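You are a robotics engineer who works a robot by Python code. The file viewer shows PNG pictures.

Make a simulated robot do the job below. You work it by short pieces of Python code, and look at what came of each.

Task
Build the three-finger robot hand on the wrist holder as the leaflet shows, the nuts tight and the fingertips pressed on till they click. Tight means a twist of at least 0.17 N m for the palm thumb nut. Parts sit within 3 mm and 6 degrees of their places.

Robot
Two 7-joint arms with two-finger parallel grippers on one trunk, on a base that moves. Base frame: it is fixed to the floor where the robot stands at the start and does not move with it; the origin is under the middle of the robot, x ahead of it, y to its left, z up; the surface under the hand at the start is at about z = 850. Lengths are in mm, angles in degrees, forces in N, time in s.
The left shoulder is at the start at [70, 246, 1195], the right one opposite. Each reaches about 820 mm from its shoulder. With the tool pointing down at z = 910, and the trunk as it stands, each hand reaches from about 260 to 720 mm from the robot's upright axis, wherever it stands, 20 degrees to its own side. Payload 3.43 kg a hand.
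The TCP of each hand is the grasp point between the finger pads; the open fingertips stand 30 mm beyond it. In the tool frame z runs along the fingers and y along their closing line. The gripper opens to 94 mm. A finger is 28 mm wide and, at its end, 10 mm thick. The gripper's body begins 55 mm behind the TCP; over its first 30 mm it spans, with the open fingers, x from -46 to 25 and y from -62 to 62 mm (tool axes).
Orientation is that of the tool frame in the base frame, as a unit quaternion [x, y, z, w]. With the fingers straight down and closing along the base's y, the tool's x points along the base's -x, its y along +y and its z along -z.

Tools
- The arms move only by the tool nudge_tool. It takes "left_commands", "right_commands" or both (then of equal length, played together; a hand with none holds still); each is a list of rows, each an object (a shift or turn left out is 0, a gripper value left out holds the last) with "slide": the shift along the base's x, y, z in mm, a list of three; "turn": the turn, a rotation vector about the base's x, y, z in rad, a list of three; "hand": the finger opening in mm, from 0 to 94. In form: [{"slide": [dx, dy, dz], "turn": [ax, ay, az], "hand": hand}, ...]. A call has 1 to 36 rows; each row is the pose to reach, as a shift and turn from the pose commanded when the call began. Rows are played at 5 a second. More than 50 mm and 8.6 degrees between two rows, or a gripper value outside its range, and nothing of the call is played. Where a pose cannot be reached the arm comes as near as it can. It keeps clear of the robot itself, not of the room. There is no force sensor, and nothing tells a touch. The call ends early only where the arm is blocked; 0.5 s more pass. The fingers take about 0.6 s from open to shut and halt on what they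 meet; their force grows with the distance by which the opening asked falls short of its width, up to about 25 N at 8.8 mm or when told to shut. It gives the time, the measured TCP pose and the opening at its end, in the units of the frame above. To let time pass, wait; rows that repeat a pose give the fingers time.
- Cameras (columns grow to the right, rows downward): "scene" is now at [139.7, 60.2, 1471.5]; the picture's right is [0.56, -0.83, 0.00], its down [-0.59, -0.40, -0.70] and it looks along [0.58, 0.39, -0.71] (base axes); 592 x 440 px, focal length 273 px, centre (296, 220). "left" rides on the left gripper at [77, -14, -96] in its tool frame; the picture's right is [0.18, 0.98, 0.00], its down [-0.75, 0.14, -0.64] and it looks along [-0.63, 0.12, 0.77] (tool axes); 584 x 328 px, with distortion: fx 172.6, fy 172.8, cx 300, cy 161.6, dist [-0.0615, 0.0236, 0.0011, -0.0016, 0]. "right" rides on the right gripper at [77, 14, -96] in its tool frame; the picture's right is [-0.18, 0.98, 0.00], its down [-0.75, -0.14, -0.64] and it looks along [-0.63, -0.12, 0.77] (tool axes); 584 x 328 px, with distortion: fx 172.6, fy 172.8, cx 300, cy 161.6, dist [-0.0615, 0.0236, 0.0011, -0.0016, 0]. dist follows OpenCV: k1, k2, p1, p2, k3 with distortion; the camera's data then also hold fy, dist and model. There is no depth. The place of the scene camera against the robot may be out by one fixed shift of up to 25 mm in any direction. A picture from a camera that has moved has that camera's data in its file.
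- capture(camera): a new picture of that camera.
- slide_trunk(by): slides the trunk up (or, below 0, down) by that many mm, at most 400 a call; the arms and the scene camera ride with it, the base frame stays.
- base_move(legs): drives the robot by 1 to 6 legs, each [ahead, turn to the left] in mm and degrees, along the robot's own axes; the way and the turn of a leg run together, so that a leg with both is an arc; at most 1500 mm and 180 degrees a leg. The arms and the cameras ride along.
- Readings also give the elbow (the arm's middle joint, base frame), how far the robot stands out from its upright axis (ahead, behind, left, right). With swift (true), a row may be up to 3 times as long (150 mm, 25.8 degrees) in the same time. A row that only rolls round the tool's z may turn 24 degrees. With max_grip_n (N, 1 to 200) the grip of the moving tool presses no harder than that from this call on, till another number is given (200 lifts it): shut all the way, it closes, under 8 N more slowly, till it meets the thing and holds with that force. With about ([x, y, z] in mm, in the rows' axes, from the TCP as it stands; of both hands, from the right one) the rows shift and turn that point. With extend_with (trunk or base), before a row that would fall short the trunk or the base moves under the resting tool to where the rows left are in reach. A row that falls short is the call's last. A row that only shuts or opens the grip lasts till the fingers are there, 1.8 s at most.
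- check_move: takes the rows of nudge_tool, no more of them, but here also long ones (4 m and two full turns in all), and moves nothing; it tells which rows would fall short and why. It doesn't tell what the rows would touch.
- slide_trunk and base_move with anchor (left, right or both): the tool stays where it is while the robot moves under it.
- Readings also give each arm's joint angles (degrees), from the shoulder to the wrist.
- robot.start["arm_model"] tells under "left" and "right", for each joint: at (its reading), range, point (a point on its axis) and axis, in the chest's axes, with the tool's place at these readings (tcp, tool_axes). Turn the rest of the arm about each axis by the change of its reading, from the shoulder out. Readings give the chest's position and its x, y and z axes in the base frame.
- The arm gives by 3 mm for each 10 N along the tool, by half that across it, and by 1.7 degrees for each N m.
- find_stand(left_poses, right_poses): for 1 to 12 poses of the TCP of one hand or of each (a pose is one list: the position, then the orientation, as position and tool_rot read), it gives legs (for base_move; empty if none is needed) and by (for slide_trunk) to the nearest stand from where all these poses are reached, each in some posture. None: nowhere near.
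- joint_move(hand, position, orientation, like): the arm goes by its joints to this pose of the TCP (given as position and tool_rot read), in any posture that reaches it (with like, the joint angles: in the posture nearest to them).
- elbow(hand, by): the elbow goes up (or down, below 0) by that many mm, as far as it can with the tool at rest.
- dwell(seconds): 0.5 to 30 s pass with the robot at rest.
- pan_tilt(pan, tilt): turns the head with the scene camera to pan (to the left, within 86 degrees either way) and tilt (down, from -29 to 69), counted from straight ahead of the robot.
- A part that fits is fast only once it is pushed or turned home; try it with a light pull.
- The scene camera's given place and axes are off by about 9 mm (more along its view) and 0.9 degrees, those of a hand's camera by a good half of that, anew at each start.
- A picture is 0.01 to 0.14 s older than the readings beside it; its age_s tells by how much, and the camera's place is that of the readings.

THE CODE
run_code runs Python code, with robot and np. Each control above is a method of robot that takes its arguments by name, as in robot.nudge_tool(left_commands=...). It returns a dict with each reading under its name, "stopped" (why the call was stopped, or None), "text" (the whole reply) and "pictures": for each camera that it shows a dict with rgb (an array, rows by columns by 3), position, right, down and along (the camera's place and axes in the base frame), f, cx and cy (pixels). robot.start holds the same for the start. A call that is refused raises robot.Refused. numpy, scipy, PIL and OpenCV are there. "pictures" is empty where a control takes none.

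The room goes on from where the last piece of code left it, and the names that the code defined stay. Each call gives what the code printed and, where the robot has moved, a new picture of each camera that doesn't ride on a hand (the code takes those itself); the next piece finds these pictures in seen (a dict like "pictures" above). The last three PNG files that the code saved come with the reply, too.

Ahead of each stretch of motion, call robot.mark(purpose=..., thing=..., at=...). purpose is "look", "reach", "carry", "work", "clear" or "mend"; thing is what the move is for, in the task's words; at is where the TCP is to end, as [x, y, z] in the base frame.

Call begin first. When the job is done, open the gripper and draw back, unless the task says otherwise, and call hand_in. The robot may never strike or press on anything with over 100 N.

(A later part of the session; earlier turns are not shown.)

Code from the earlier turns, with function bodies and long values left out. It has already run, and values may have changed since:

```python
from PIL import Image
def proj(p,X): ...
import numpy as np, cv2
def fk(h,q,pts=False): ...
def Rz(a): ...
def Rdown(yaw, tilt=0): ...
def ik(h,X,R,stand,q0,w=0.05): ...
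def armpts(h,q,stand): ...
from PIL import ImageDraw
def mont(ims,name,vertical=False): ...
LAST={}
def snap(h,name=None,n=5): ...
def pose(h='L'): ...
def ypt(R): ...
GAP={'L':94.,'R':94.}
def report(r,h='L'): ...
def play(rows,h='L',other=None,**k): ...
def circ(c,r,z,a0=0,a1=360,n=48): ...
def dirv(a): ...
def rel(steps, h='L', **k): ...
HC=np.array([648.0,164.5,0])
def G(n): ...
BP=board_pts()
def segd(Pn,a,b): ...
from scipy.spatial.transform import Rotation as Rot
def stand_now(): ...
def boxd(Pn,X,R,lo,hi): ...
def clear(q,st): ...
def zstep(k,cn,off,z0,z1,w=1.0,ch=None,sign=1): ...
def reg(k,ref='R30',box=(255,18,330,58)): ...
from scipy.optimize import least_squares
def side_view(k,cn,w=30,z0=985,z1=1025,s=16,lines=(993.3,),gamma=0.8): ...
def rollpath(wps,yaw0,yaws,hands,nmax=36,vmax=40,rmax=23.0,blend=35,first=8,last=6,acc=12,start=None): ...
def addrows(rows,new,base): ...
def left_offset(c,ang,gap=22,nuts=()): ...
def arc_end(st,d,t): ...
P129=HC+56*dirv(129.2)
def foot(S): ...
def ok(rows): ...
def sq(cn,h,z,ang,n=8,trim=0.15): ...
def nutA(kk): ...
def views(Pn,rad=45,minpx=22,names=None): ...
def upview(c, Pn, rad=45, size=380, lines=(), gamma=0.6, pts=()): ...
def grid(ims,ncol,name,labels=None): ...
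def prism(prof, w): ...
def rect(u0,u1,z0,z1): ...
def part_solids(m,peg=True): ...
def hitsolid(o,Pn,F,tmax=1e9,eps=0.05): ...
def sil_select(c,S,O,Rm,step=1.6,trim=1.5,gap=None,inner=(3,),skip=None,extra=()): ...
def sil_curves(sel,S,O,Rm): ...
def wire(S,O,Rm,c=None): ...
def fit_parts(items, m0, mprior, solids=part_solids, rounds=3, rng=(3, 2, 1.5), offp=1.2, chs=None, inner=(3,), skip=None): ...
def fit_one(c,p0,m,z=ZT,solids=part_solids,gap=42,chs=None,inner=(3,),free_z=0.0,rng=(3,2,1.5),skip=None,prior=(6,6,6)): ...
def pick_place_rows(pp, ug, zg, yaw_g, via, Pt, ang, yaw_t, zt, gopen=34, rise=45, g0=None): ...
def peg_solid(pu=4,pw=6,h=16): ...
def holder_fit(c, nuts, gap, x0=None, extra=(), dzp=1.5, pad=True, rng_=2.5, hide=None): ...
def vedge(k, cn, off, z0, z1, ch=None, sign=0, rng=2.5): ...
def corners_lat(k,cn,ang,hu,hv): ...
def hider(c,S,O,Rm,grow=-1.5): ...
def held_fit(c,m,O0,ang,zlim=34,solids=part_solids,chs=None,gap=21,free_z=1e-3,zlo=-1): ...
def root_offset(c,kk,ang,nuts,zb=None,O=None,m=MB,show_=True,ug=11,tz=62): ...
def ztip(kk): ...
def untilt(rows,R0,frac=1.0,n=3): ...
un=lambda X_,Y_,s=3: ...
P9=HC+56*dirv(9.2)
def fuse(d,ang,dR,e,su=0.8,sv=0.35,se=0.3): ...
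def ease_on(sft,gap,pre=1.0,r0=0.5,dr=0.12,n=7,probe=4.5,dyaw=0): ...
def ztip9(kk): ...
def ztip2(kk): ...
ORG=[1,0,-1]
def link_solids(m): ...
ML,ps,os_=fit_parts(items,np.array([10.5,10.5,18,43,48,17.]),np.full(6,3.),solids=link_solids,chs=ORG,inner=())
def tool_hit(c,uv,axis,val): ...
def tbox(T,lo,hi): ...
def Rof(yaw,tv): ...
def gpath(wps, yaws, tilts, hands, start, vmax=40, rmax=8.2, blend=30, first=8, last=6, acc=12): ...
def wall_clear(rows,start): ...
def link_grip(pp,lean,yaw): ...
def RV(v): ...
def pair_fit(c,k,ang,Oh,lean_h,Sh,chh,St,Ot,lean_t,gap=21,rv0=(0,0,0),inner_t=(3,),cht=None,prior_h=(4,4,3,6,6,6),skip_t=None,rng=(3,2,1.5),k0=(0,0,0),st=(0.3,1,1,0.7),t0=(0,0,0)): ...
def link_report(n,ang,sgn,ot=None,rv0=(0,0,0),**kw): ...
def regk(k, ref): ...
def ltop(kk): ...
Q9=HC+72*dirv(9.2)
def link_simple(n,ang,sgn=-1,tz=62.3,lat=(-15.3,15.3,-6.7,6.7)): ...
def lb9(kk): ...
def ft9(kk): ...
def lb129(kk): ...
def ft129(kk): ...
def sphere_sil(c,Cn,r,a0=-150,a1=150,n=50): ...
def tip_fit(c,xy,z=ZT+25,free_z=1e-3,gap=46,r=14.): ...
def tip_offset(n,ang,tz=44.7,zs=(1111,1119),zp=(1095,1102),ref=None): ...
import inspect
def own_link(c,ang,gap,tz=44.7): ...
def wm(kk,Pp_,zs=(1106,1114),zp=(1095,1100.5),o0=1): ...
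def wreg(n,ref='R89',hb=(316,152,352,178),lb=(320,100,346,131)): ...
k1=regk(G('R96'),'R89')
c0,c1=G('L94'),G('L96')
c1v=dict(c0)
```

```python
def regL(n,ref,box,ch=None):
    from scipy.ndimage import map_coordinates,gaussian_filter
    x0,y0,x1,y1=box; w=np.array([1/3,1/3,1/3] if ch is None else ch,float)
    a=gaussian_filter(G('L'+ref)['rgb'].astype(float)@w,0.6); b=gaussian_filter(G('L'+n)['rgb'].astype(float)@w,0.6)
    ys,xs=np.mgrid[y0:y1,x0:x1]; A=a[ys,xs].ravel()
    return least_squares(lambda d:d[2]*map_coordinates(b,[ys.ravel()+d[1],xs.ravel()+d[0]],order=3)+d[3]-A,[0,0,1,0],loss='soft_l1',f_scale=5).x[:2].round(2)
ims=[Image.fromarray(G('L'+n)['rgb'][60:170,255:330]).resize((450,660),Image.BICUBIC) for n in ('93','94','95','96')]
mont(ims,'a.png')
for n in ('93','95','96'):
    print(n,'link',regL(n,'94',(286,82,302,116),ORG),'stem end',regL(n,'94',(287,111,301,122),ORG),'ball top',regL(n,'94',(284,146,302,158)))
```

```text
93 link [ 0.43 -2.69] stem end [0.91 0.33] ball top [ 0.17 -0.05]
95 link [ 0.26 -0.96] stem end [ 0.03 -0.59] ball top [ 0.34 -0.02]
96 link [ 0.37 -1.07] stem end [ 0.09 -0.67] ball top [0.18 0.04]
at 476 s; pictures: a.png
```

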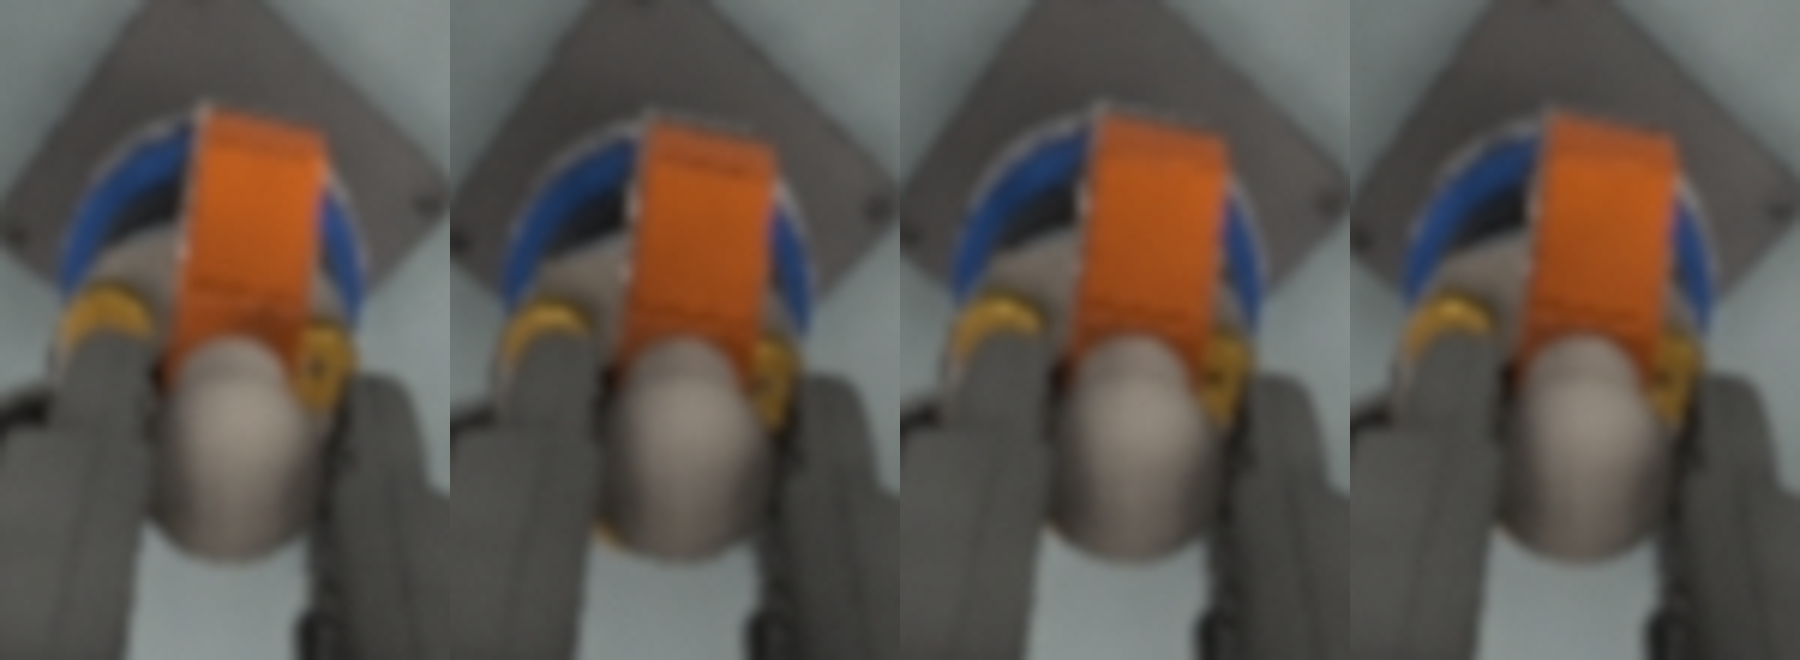

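```python
robot.mark(purpose='work',thing='white fingertip',at=[611.7,208.5,1136.3])
X,R=rel([([0,0,-3],0),([0,0,-5.5],0),([0,0,-3.8],0)])
robot.mark(purpose='clear',thing='white fingertip',at=[611.7,208.5,1176])
X,R=rel([([0,0,0],46),([0,0,5],46),([0,0,20],46),([0,0,34],46),([0,0,40],46)])
GAP['L']=46
snap('L','L97',2); snap('R','R97',2); snap('S','S97',2)
k1=regk(G('R97'),'R89')
mont([upview(G('L97'),np.r_[P129[:2],1100],60,700,gamma=0.8),side_view(regk(G('R89'),'R89'),P129,w=35,z0=985,z1=1140,s=6,lines=()),side_view(k1,P129,w=35,z0=985,z1=1140,s=6,lines=())],'a.png')
wreg('97',ref='R89')
```

```text
t 476.4 stopped None | TCP [ 612.42  208.84 1135.1 ] (-50.56, [0.17, 0.1]) gap 25.8 | q [122.1, 5.3, 65.2, 86.4, -29.7, -88.0, 50.8] elbow [506.5, 517.0, 1404.4] chest [156.1, 311.4, 1258.9]
t 478.3 stopped None | TCP [ 611.34  208.6  1174.97] (-50.64, [-0.02, 0.13]) gap 45.8 | q [125.1, 5.9, 67.3, 84.7, -24.8, -93.3, 51.5] elbow [500.4, 522.2, 1417.9] chest [157.3, 310.9, 1259.6]
link px [ 0.09 -0.01] hand px [-0.47  2.34]
at 478 s; pictures: scene, a.png
```

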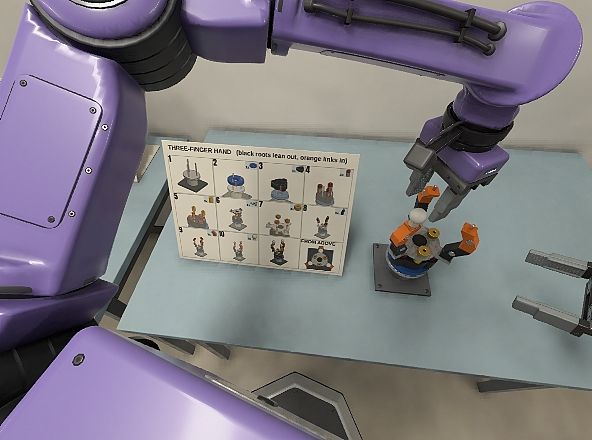

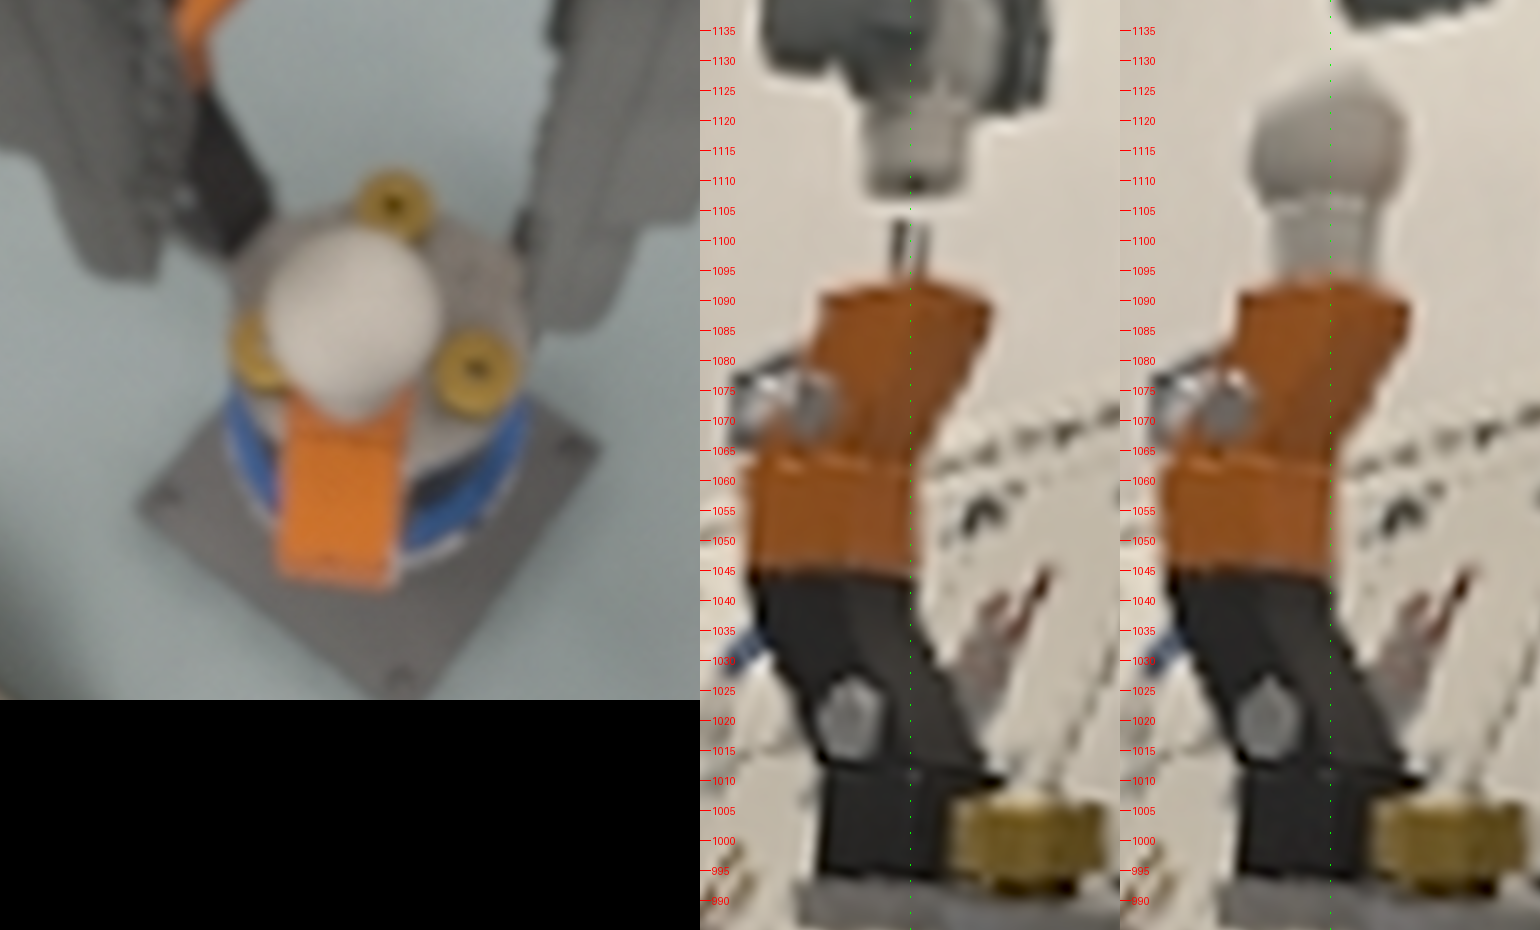

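```python
s=G('S97'); X,R=pose('L'); print(s.keys(),X)
def overlay(c,lines,box,sc=6,gamma=0.8):
    x0,y0,x1,y1=box; im=Image.fromarray(((c['rgb'][y0:y1,x0:x1]/255.)**gamma*255).astype(np.uint8)).resize(((x1-x0)*sc,(y1-y0)*sc),Image.BICUBIC); d=ImageDraw.Draw(im)
    for l in lines:
        uv=(proj(c,np.array(l))-[x0,y0]+0.5)*sc; d.line([tuple(p) for p in uv],fill=(0,255,0))
    return im
def tcirc(X,R,z,r,cx=0): a=np.radians(np.arange(0,361,10)); return X+np.c_[cx+r*np.cos(a),r*np.sin(a),np.full(len(a),z)]@R.T
def trect(X,R,z,x0,x1,y): return X+np.array([[x0,-y,z],[x1,-y,z],[x1,y,z],[x0,y,z],[x0,-y,z]])@R.T
ls=[trect(X,R,-55,-46,25,62),trect(X,R,-100,-46,25,62),tcirc(X,R,-140,45),tcirc(X,R,-180,45),tcirc(X,R,-220,45),trect(X,R,30,-14,14,33)]
mont([overlay(s,[],(390,0,590,240),4),overlay(s,ls,(390,0,590,240),4)],'a.png')
print((armpts('left',np.array(LAST['r']['left_joint angles']),stand_now())-X)@R)
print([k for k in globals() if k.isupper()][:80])
```

```text
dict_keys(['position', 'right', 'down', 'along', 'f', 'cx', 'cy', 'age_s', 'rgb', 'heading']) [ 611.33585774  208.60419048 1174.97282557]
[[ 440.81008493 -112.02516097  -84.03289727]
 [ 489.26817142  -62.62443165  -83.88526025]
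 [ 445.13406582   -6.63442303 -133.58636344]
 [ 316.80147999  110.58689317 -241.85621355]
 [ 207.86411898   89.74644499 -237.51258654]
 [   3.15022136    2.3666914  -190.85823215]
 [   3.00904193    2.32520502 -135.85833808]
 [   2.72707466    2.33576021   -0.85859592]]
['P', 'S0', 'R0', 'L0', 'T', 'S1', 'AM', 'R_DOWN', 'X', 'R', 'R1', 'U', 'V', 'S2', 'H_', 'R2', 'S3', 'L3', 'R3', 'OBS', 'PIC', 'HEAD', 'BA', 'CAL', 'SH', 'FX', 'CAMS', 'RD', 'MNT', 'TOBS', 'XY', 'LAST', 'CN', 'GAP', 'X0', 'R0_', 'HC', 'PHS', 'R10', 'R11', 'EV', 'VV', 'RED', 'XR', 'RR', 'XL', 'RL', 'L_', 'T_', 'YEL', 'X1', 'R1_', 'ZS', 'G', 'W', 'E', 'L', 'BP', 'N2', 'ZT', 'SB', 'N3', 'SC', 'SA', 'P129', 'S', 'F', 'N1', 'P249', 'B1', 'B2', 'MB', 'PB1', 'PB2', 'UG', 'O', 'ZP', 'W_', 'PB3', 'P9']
at 478 s; pictures: a.png
```

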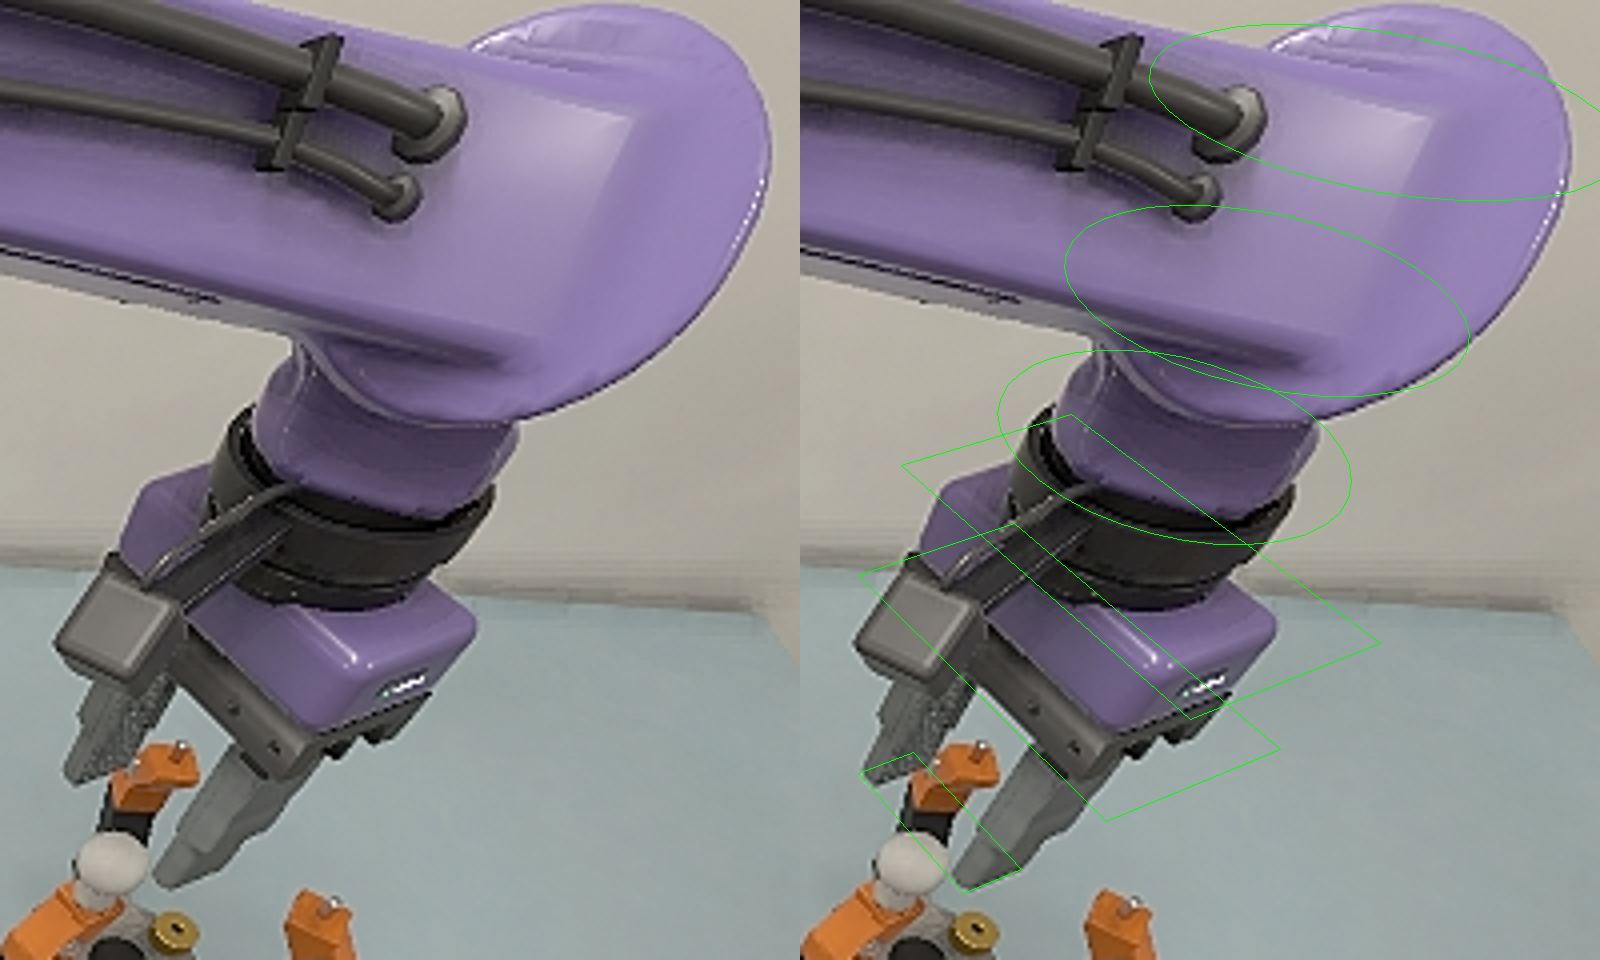

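```python
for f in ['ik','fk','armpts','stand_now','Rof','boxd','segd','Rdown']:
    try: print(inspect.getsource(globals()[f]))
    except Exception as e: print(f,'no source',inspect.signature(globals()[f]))
print(stand_now()); print(robot.start['arm_model']['left'])
```

```text
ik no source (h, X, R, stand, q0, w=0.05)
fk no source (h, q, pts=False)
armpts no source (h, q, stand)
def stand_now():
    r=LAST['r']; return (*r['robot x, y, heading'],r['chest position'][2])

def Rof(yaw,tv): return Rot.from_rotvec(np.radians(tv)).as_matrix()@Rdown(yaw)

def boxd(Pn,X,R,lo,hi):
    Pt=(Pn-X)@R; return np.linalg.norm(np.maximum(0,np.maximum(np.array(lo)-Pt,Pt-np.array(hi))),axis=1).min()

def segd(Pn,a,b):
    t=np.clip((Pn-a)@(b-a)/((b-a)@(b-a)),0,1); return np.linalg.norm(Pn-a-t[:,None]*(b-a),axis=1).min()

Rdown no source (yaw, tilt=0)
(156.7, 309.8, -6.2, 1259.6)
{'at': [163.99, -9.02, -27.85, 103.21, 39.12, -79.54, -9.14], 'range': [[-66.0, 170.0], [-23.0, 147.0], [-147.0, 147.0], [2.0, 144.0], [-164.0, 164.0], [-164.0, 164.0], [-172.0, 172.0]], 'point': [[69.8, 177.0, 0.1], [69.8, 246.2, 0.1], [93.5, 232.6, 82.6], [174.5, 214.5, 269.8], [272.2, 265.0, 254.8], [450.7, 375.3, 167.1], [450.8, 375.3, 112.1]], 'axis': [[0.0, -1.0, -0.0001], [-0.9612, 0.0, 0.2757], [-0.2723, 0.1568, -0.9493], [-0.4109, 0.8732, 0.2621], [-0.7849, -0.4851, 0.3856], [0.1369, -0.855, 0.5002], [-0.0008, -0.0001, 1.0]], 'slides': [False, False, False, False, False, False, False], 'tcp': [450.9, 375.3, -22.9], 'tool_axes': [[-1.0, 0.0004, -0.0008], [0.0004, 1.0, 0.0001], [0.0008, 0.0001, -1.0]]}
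at 478 s; pictures: none, as the robot has not moved
```

```python
def asm_cloud(tips=(129.2,)):
    Pn=[]
    for r_,z0,z1 in ((66,880,995),):
        for z in np.arange(z0,z1+1,6): Pn+= [np.r_[HC[:2]+r_*dirv(a)[:2],z] for a in range(0,360,6)]
    for ang in (9.2,129.2,249.2):
        u=dirv(ang); t=dirv(ang+90)
        for z in np.arange(993,1092,3):
            rc=np.interp(z,[993,1011,1040,1063,1086,1091],[50,50,72,72,56,56])
            for a in (-12,0,12):
                for b in (-15,0,15): Pn.append(np.r_[(HC+(rc+a)*u+b*t)[:2],z])
        Pn+=[np.r_[(HC+56*u+3*dirv(a))[:2],1103] for a in range(0,360,90)]
        if ang in tips:
            for el in (-30,0,30,60,90): Pn+=[np.r_[(HC+56*u+14*np.cos(np.radians(el))*dirv(a))[:2],1116+15*np.sin(np.radians(el))] for a in range(0,360,30)]
    return np.array(Pn)
AC=asm_cloud()
def aclear(q,st,X=None,R=None,gap=46,cloud=None):
    A=AC if cloud is None else cloud
    Pp=armpts('left',q,st)
    if X is None: X=Pp[7]; R=Rz(st[2])@fk('left',q)[1]
    cam=X+R@[77,-14,-96]; W_=X+R@[0,0,-190]
    return dict(fore=round(segd(A,Pp[5],Pp[4]))-58,wrist=round(segd(A,X+R@[0,0,-100],X+R@[0,0,-150]))-43,body=round(boxd(A,X,R,(-46,-62,-100),(25,62,-55))),fing=round(boxd(A,X,R,(-14,-gap/2-22,-55),(14,gap/2+22,30))),cam=round(np.linalg.norm(A-cam,axis=1).min())-27)
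def leanv(yaw,lean):   # lean about the closing axis, top of the hand towards the camera's side
    return lean*dirv(yaw+180+90)
ST1=(342,257,-26.5,1259); ball2=np.array([780.5,141,877.3])
q0=np.array(LAST['r']['left_joint angles'])
q=q0.copy()
for t in np.linspace(0,1,8): q,e=ik('left',np.array([611,208.6,1175])*(1-t)+t*np.array([715,195,1175]),Rdown(-50.6-40*t),stand_now(),q)
print('S2 end',q.round(0),e,clear(q,stand_now()))
for t in np.linspace(0,1,12): st=tuple(np.array(stand_now())*(1-t)+t*np.array(ST1)); q,e=ik('left',np.array([715,195,1175.]),Rdown(-90.6),st,q)
print('S1',q.round(0),e,armpts('left',q,ST1)[3].round(0)); q1=q.copy()
for yaw in (-130,-150,-171):
    for lean in (15,22):
        R=Rof(yaw,leanv(yaw,lean)); Xg=ball2-R@[0,0.35,19]; q=q1.copy()
        for t in np.linspace(0,1,15): q,e=ik('left',np.array([715,195,1175.])*(1-t)+t*Xg,Rof(-90.6+(yaw+90.6)*t,leanv(yaw,lean)*t),ST1,q)
        print(yaw,lean,'z',R[:,2].round(2),q.round(0),round(e,1),armpts('left',q,ST1)[3].round(0),aclear(q,ST1,Xg,R),clear(q,ST1))
        Xp=np.r_[P9[:2],1134]-R@[0,0.35,19]
        for t in np.linspace(0,1,15): q,e=ik('left',Xg*(1-t)+t*Xp,R,ST1,q)
        print('    place',q.round(0),round(e,1),aclear(q,ST1,Xp,R,26),clear(q,ST1))
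```

```text
S2 end [ 110.   -5.   75.   50.  -29. -110.    4.] 0.01998052071437995 {'fore': 217, 'wrist': 186, 'body': 154, 'cam': 139, 'ez': 1349}
S1 [133.  43.  68. 126. -31. -96.  39.] 0.006300295506456855 [ 752.  526. 1407.]
-130 15 z [-0.17 -0.2  -0.97] [ 85.  39.  67. 102. -72. -63. -26.] 0.0 [ 801.  485. 1225.] {'fore': 28, 'wrist': 32, 'body': 4, 'fing': 23, 'cam': 107} {'fore': 45, 'wrist': 120, 'body': 132, 'cam': 156, 'ez': 1225}
    place [117.  51.  77. 128. -38. -87.  -5.] 0.0 {'fore': 180, 'wrist': 106, 'body': 89, 'fing': 18, 'cam': 133} {'fore': 182, 'wrist': 158, 'body': 125, 'cam': 100, 'ez': 1347}
-130 22 z [-0.24 -0.29 -0.93] [ 81.  43.  69. 102. -68. -59. -35.] 0.0 [ 796.  503. 1215.] {'fore': 45, 'wrist': 46, 'body': 10, 'fing': 22, 'cam': 116} {'fore': 49, 'wrist': 115, 'body': 132, 'cam': 163, 'ez': 1215}
    place [113.  56.  79. 128. -38. -83. -11.] 0.0 {'fore': 179, 'wrist': 105, 'body': 92, 'fing': 17, 'cam': 129} {'fore': 170, 'wrist': 145, 'body': 115, 'cam': 86, 'ez': 1327}
-150 15 z [-0.22 -0.13 -0.97] [ 82.  37.  71.  98. -66. -71. -47.] 0.0 [ 800.  475. 1214.] {'fore': 38, 'wrist': 40, 'body': 16, 'fing': 31, 'cam': 126} {'fore': 52, 'wrist': 138, 'body': 140, 'cam': 189, 'ez': 1214}
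    place [114.  49.  80. 124. -33. -94. -23.] 0.0 {'fore': 181, 'wrist': 106, 'body': 94, 'fing': 18, 'cam': 133} {'fore': 182, 'wrist': 164, 'body': 115, 'cam': 120, 'ez': 1340}
-150 22 z [-0.32 -0.19 -0.93] [ 79.  39.  74.  95. -59. -70. -55.] 0.0 [ 797.  485. 1203.] {'fore': 58, 'wrist': 56, 'body': 26, 'fing': 30, 'cam': 136} {'fore': 58, 'wrist': 141, 'body': 139, 'cam': 199, 'ez': 1203}
    place [109.  52.  82. 123. -31. -92. -28.] 0.0 {'fore': 179, 'wrist': 104, 'body': 100, 'fing': 17, 'cam': 130} {'fore': 172, 'wrist': 155, 'body': 107, 'cam': 111, 'ez': 1322}
-171 15 z [-0.26 -0.04 -0.97] [ 79.  34.  74.  94. -62. -80. -65.] 0.0 [ 800.  460. 1204.] {'fore': 45, 'wrist': 46, 'body': 36, 'fing': 46, 'cam': 138} {'fore': 55, 'wrist': 157, 'body': 139, 'cam': 221, 'ez': 1204}
    place [ 111.   45.   82.  120.  -28. -101.  -41.] 0.0 {'fore': 180, 'wrist': 106, 'body': 103, 'fing': 18, 'cam': 132} {'fore': 182, 'wrist': 173, 'body': 117, 'cam': 149, 'ez': 1336}
-171 22 z [-0.37 -0.06 -0.93] [ 77.  34.  77.  89. -54. -83. -71.] 0.0 [ 797.  460. 1193.] {'fore': 66, 'wrist': 62, 'body': 46, 'fing': 45, 'cam': 151} {'fore': 62, 'wrist': 168, 'body': 145, 'cam': 233, 'ez': 1193}
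    place [ 107.   47.   83.  117.  -24. -102.  -44.] 0.0 {'fore': 179, 'wrist': 104, 'body': 102, 'fing': 17, 'cam': 129} {'fore': 175, 'wrist': 168, 'body': 112, 'cam': 144, 'ez': 1321}
at 478 s; pictures: none, as the robot has not moved
```

```python
X,R=pose('L'); y0=ypt(R)[0]
robot.mark(purpose='reach',thing='white fingertip',at=[722,190,1175])
rows=rollpath([X,[722,190,1175]],y0,[y0,-108],[46,46],rmax=8.3)
print(len(rows))
if ok(rows):
    play(rows)
    r=robot.base_move(legs=[[190,-20]],anchor='both'); LAST['r']=r; report(r); print(r['text'][:900])
    snap('L','L98',2); snap('R','R98',2)
    mont([Image.fromarray(G('L98')['rgb']).resize((876,492)),Image.fromarray(G('R98')['rgb']).resize((876,492))],'a.png')
```

```text
8
t 480.4 stopped None | TCP [ 723.76  190.12 1175.22] (-107.93, [-0.19, 0.01]) gap 45.8 | q [107.0, -5.6, 79.5, 46.2, -31.6, -114.2, -12.8] elbow [518.2, 457.5, 1335.7] chest [157.1, 309.3, 1256.2]
t 485.0 stopped None | TCP [ 715.99  191.7  1175.34] (-108.2, [0.33, -0.15]) gap 45.8 | q [127.3, 44.3, 72.1, 124.4, -32.6, -100.4, 23.9] elbow [753.8, 525.7, 1389.9] chest [332.7, 259.0, 1260.0]
time_s: 485.0
left_position: [717.7, 192.7, 1174.9]
left_tool_rot: [0.811, 0.586, 0.001, 0.002]
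left_finger_gap: 45.8
left_joint angles: [127.3, 44.3, 72.1, 124.4, -32.6, -100.4, 23.9]
left_elbow: [753.8, 525.7, 1389.9]
right_position: [566.5, -12.9, 1053.4]
right_tool_rot: [-0.457, 0.667, 0.336, 0.483]
right_finger_gap: 94.2
right_joint angles: [94.2, 83.1, 57.0, 128.9, 145.0, 51.0, 63.0]
right_elbow: [212.6, -271.5, 1249.4]
trunk travel left (down, up): [-840.0, 0.0]
robot x, y, heading: [329.8, 256.1, -26.7]
stands out: [426.0, 272.0, 499.0, 600.0]
chest position: [332.7, 259.0, 1260.0]
chest axes: [[0.8928, -0.4505, -0.0003], [0.4505, 0.8928, -0.0002], [0.0003, 0.0001, 1.0]]
head pan, tilt: [22.0, 54.9]
at 485 s; pictures: scene, a.png
```

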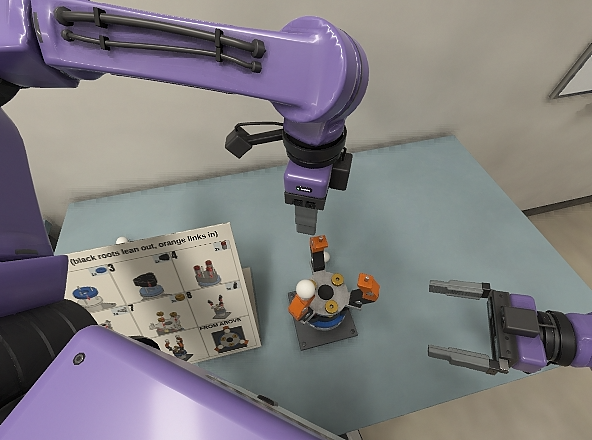

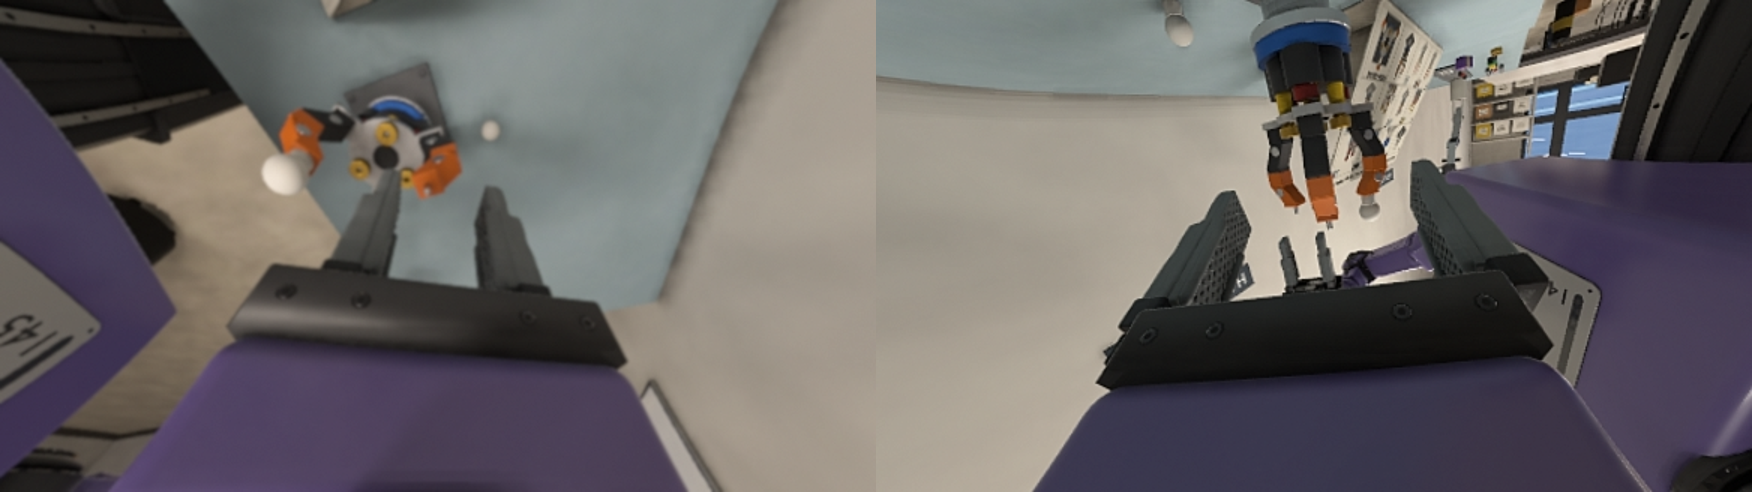

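```python
c=G('L98'); X,R=pose('L')
x2=tip_fit(c,[780.5,141],z=877.3); print('tip2',x2)
xb=tip_fit(c,P129,z=1116); print('tip1',xb,P129)
mont([upview(c,np.r_[x2[:2],877],50,500,lines=[sphere_sil(c,x2[:3],x2[3],-180,180)]),upview(c,np.r_[xb[:2],1116],50,500,lines=[sphere_sil(c,xb[:3],xb[3],-180,180)]),upview(c,np.r_[P9[:2],1080],50,500,lines=wire(link_solids(ML),np.r_[Q9[:2],1044.8],Rz(189.2),c))],'a.png')
YP=-170.8; LV=leanv(YP,20); RG=Rof(YP,LV)
ball2=np.r_[x2[:2],877.3]; Xg=ball2-RG@[0,0.35,19]; Xh=Xg-RG[:,2]*32
print(Xg,Xh)
y0,t0=ypt(R); Z3=np.zeros(3)
rows=gpath([X,[815,172,1160],[838,152,1040],Xh],[y0,-145,YP,YP],[Z3,LV*0.5,LV,LV],[46]*4,(X,y0,Z3),blend=45)
def sweep2(rows,every=1,gap=46,start=None,q0=None):
    X0,R0_=pose() if start is None else start; qq=np.array(LAST['r']['left_joint angles']) if q0 is None else q0; st=stand_now()
    for i,w in enumerate(rows):
        X=X0+np.array(w.get('slide',[0,0,0])); R=Rot.from_rotvec(w.get('turn',[0,0,0])).as_matrix()@R0_
        qq,e=ik('left',X,R,st,qq)
        if i%every==0 or i==len(rows)-1:
            Pp=armpts('left',qq,st); print(i,X.round(0),qq.round(0),round(e,1),'asm',list(aclear(qq,st,X,R,gap).values()),'leaf',list(clear(qq,st).values()),'upper',round(min(segd(BP,Pp[2],Pp[3]),segd(BP,Pp[3],Pp[4]))))
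    return qq
sweep2(rows); print(len(rows),ok(rows))
```

```text
fit [780.25 140.08 877.3   12.81] med|r| px 0.07 n 55
tip2 [780.25322125 140.07577842 877.3         12.8076928 ]
fit [ 611.    207.84 1116.     13.63] med|r| px 0.11 n 50
tip1 [ 610.99533902  207.84172623 1116.           13.63345414] [612.60635905 207.89689137   0.        ]
[786.61205209 141.46024526 895.15415979] [797.41590767 143.21008804 925.22432366]
0 [ 729.  189. 1173.] [ 125.   45.   73.  122.  -33. -102.   17.] 0.0 asm [203, 130, 111, 41, 166] leaf [214, 187, 151, 136, 1381] upper 218
1 [ 750.  185. 1170.] [ 121.   45.   74.  117.  -33. -103.    6.] 0.0 asm [205, 131, 118, 42, 170] leaf [209, 187, 141, 140, 1368] upper 212
2 [ 770.  181. 1167.] [ 117.   45.   76.  113.  -32. -105.   -4.] 0.0 asm [208, 136, 125, 48, 178] leaf [205, 190, 136, 150, 1357] upper 205
3 [ 791.  177. 1164.] [ 114.   45.   78.  108.  -31. -107.  -14.] 0.0 asm [214, 144, 126, 59, 190] leaf [203, 195, 138, 166, 1346] upper 199
4 [ 809.  173. 1157.] [ 110.   44.   79.  103.  -31. -109.  -24.] 0.0 asm [217, 150, 127, 70, 201] leaf [198, 199, 143, 182, 1334] upper 192
5 [ 820.  167. 1132.] [ 105.   43.   81.   99.  -32. -108.  -35.] 0.0 asm [206, 142, 115, 69, 198] leaf [182, 192, 141, 188, 1315] upper 180
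6 [ 827.  162. 1098.] [  99.   42.   82.   96.  -35. -106.  -45.] 0.0 asm [187, 128, 100, 63, 189] leaf [160, 182, 134, 194, 1292] upper 165
7 [ 833.  156. 1064.] [  93.   41.   84.   92.  -37. -105.  -56.] 0.0 asm [172, 119, 92, 71, 184] leaf [140, 178, 130, 208, 1269] upper 149
8 [ 833.  151. 1026.] [  88.   39.   85.   89.  -40. -102.  -65.] 0.0 asm [154, 102, 78, 81, 177] leaf [119, 174, 134, 218, 1247] upper 133
9 [820. 148. 990.] [ 84.  39.  84.  90. -45. -97. -66.] 0.0 asm [126, 80, 59, 78, 162] leaf [97, 165, 134, 217, 1230] upper 120
10 [809. 146. 958.] [ 80.  38.  83.  90. -50. -93. -67.] 0.0 asm [100, 67, 50, 66, 152] leaf [79, 163, 137, 220, 1215] upper 109
11 [801. 144. 936.] [ 78.  37.  82.  89. -52. -90. -68.] 0.0 asm [84, 60, 50, 59, 148] leaf [67, 163, 139, 224, 1205] upper 100
12 [797. 143. 925.] [ 77.  36.  82.  89. -54. -89. -69.] 0.0 asm [76, 58, 50, 55, 147] leaf [62, 164, 140, 225, 1199] upper 96
13 True
at 485 s; pictures: scene, a.png
```

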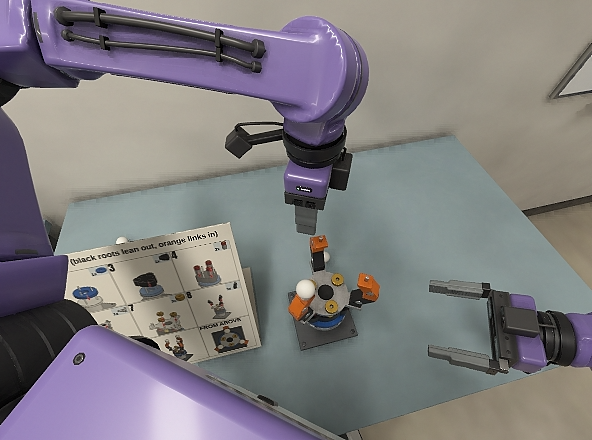

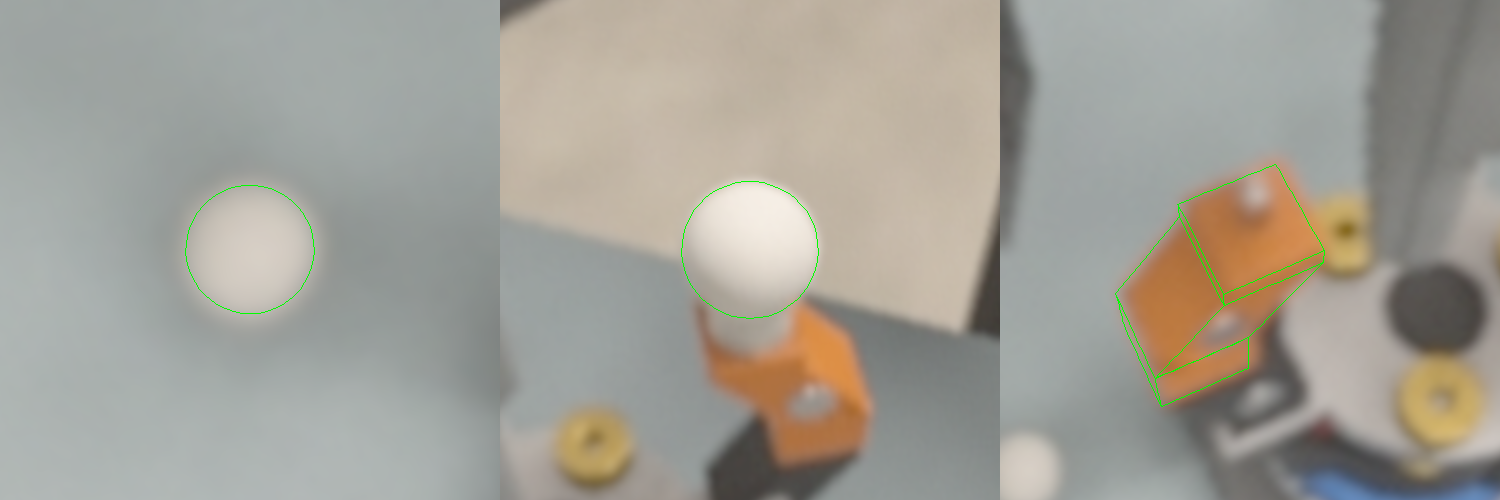

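```python
X,R=pose('L'); y0=ypt(R)[0]; Xh=Xg-RG[:,2]*48
rows=gpath([X,[808,174,1163],[832,152,1040],Xh],[y0,-145,YP,YP],[Z3,LV*0.5,LV,LV],[46]*4,(X,y0,Z3),blend=45)
robot.mark(purpose='reach',thing='white fingertip',at=Xg.round(1).tolist())
if ok(rows):
    X,R=play(rows)
    q=np.array(LAST['r']['left_joint angles']); print(aclear(q,stand_now(),X,R),clear(q,stand_now()))
    snap('L','L99',2); snap('R','R99',2); c=G('L99')
    x2=tip_fit(c,x2[:2],z=877.3); print('tip2',x2,'in tool',((x2[:3]-X)@R).round(2))
    print('R err',np.degrees(Rot.from_matrix(RG@R.T).as_rotvec()).round(2))
    mont([upview(c,np.r_[x2[:2],877],50,700,lines=[sphere_sil(c,x2[:3],x2[3],-180,180),circ(x2[:2],8.7,851.3)]),Image.fromarray(G('R99')['rgb']).resize((1168,656))],'a.png')
```

```text
t 488.2 stopped None | TCP [804.45 144.27 938.84] (-170.51, [-19.02, -3.57]) gap 45.8 | q [78.3, 37.0, 82.5, 90.0, -52.4, -90.4, -67.4] elbow [790.2, 474.2, 1206.5] chest [331.6, 258.0, 1261.6]
{'fore': 85, 'wrist': 62, 'body': 51, 'fing': 62, 'cam': 150} {'fore': 68, 'wrist': 162, 'body': 137, 'cam': 221, 'ez': 1207}
fit [784.96 140.36 877.3   13.39] med|r| px 0.12 n 54
tip2 [784.96268802 140.36317419 877.29999996  13.38549944] in tool [ 2.09  0.21 64.64]
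R err [ 0.32  0.32 -0.42]
at 488 s; pictures: scene, a.png
```

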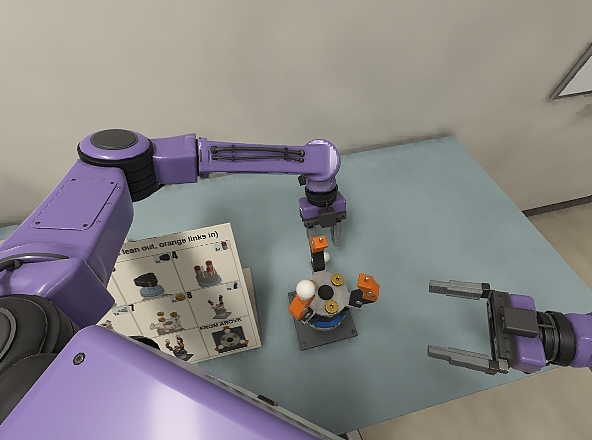

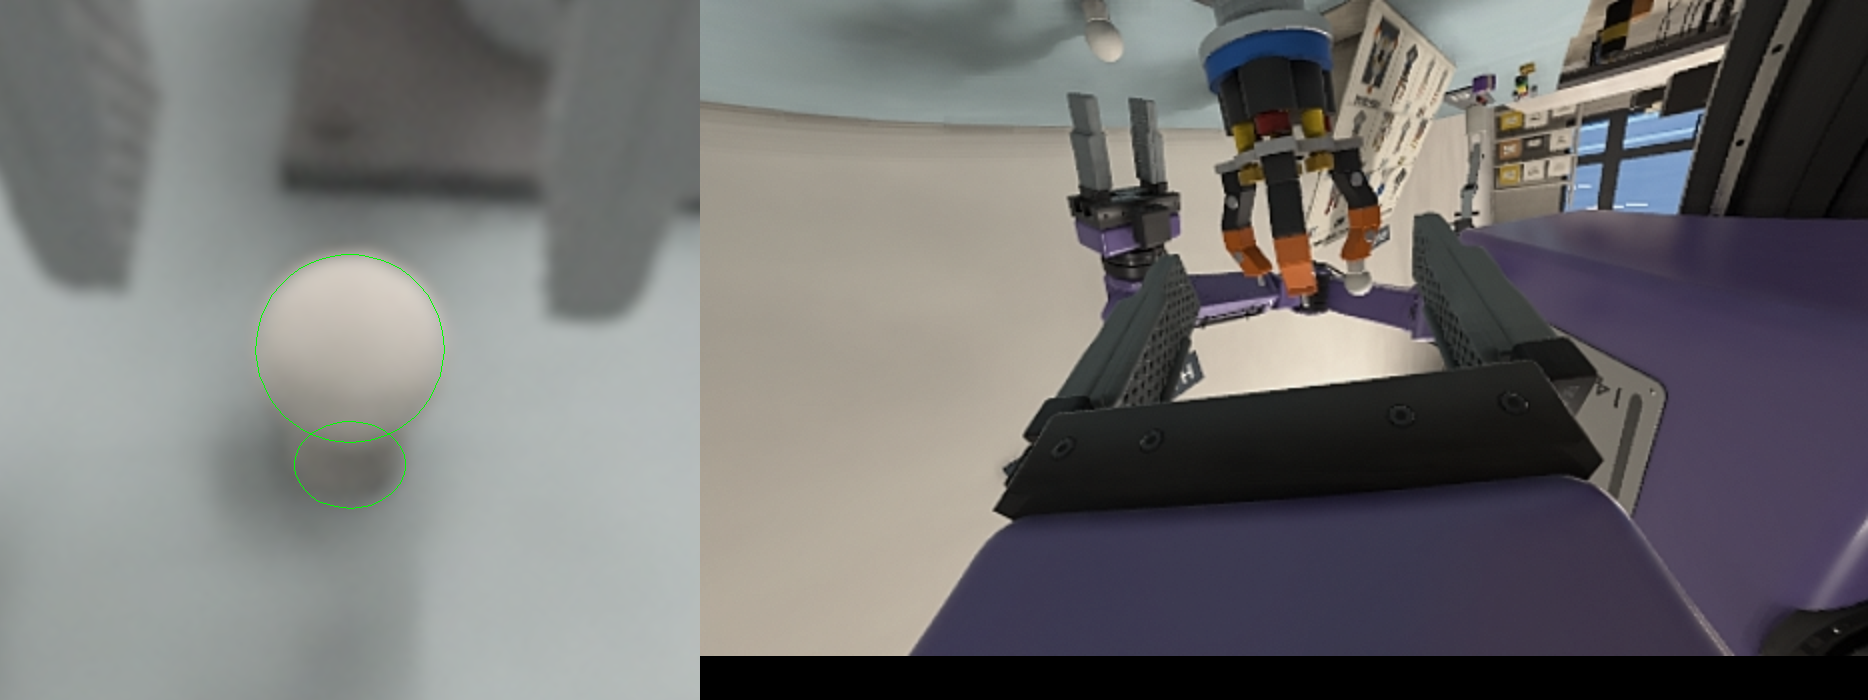

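```python
c=G('L99'); X,R=c['T']; ray=x2[:3]-c['position']; ray/=np.linalg.norm(ray)
b=x2[:3]+ray*2.0; d=R@(((b-X)@R)-[0,0.35,19]); print(b,d)
X,R=rel([(d*f,46) for f in (0.2,0.55,0.85,1.0)])
q=np.array(LAST['r']['left_joint angles']); print(aclear(q,stand_now(),X,R),clear(q,stand_now()))
snap('L','L100',2); snap('R','R100',2); c=G('L100'); k=G('R100')
xx=tip_fit(c,b[:2],z=b[2]); print('tip2',xx,'in tool',((xx[:3]-X)@R).round(2))
mont([upview(c,xx[:3],45,700,lines=[sphere_sil(c,xx[:3],xx[3],-180,180),circ(xx[:2],8.7,xx[2]-26)]),upview(k,xx[:3],45,700,lines=[sphere_sil(k,xx[:3],xx[3],-180,180),trect(X,R,30,-7,7,23)])],'a.png')
```

```text
[783.61358397 140.02013315 875.86394944] [-14.58430431  -2.72440168 -45.09848664]
t 489.5 stopped None | TCP [789.42 142.69 893.65] (-170.64, [-19.16, -3.47]) gap 45.8 | q [73.7, 35.0, 81.3, 88.3, -57.8, -85.2, -69.3] elbow [785.3, 462.3, 1185.9] chest [331.3, 259.2, 1260.1]
{'fore': 58, 'wrist': 60, 'body': 45, 'fing': 48, 'cam': 150} {'fore': 49, 'wrist': 163, 'body': 142, 'cam': 228, 'ez': 1185}
fit [783.34 140.81 875.86  13.64] med|r| px 0.08 n 46
tip2 [783.34082718 140.80909834 875.86394943  13.64316353] in tool [ 0.11  0.77 18.87]
at 489 s; pictures: scene, a.png
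```

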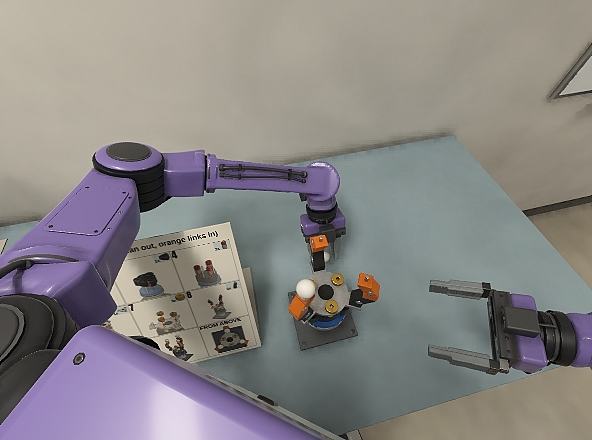

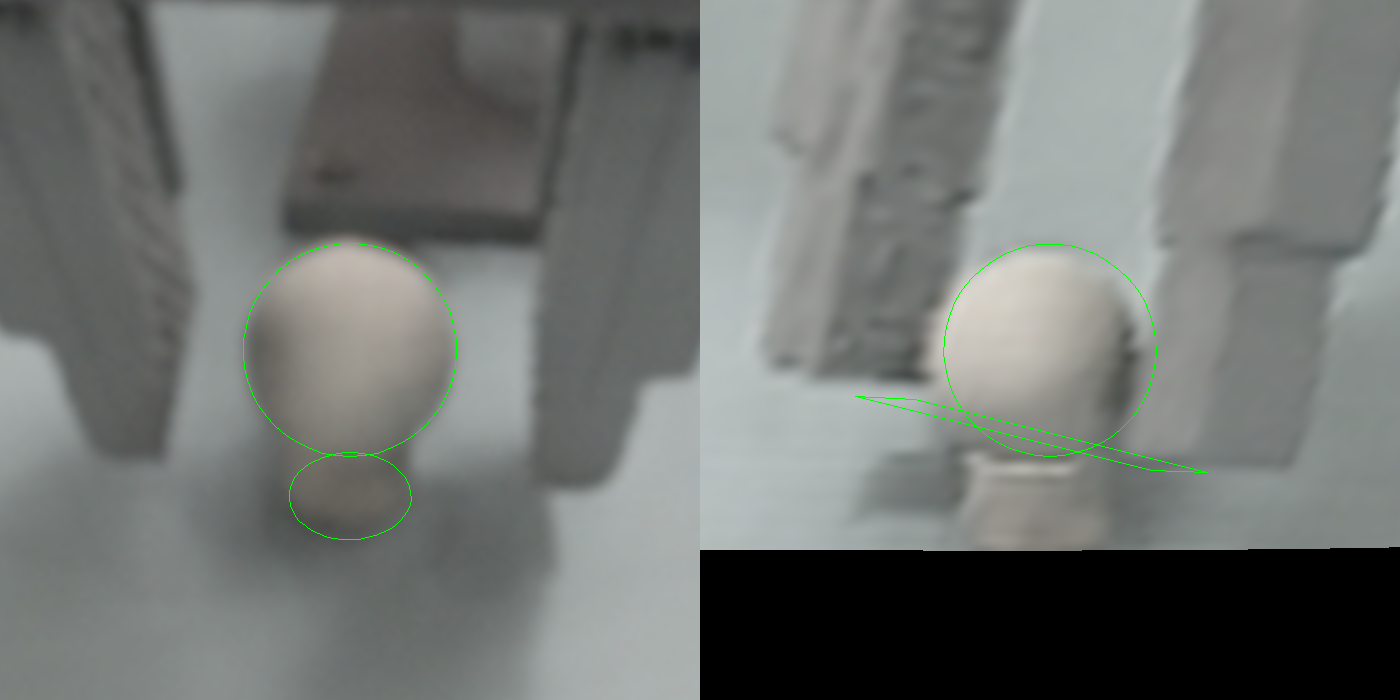

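```python
d=R@[0,0.42,0.8]
X,R=rel([(d,33),(d,28.5),(d,0)]); GAP['L']=0
snap('L','L101',2); snap('R','R101',2); c=G('L101'); k=G('R101')
def ball_in_tool(c,z=19.5):
    X,R=c['T']; b=X+R@[0,0.35,z]; xx=tip_fit(c,b[:2],z=b[2],gap=25.8); return xx,((xx[:3]-X)@R)
xx,bt=ball_in_tool(c); print(xx,bt.round(2))
c0=G('L100'); c1v=dict(c0); c1v['rgb']=c['rgb']; k1v=dict(G('R100')); k1v['rgb']=k['rgb']
Pn=np.r_[783.3,140.8,868]
mont([upview(c0,Pn,30,450),upview(c1v,Pn,30,450),upview(G('R100'),Pn,30,450),upview(k1v,Pn,30,450)],'a.png')
```

```text
t 490.4 stopped None | TCP [789.51 142.52 893.55] (-170.63, [-19.17, -3.45]) gap 25.5 | q [73.7, 34.9, 81.2, 88.2, -57.7, -85.3, -69.3] elbow [783.3, 462.3, 1183.0] chest [331.2, 259.2, 1260.1]
fit [781.74 140.92 875.21  13.91] med|r| px 0.09 n 26
[781.73984793 140.91677327 875.21428976  13.90660642] [-1.22  0.22 19.94]
at 490 s; pictures: scene, a.png
```

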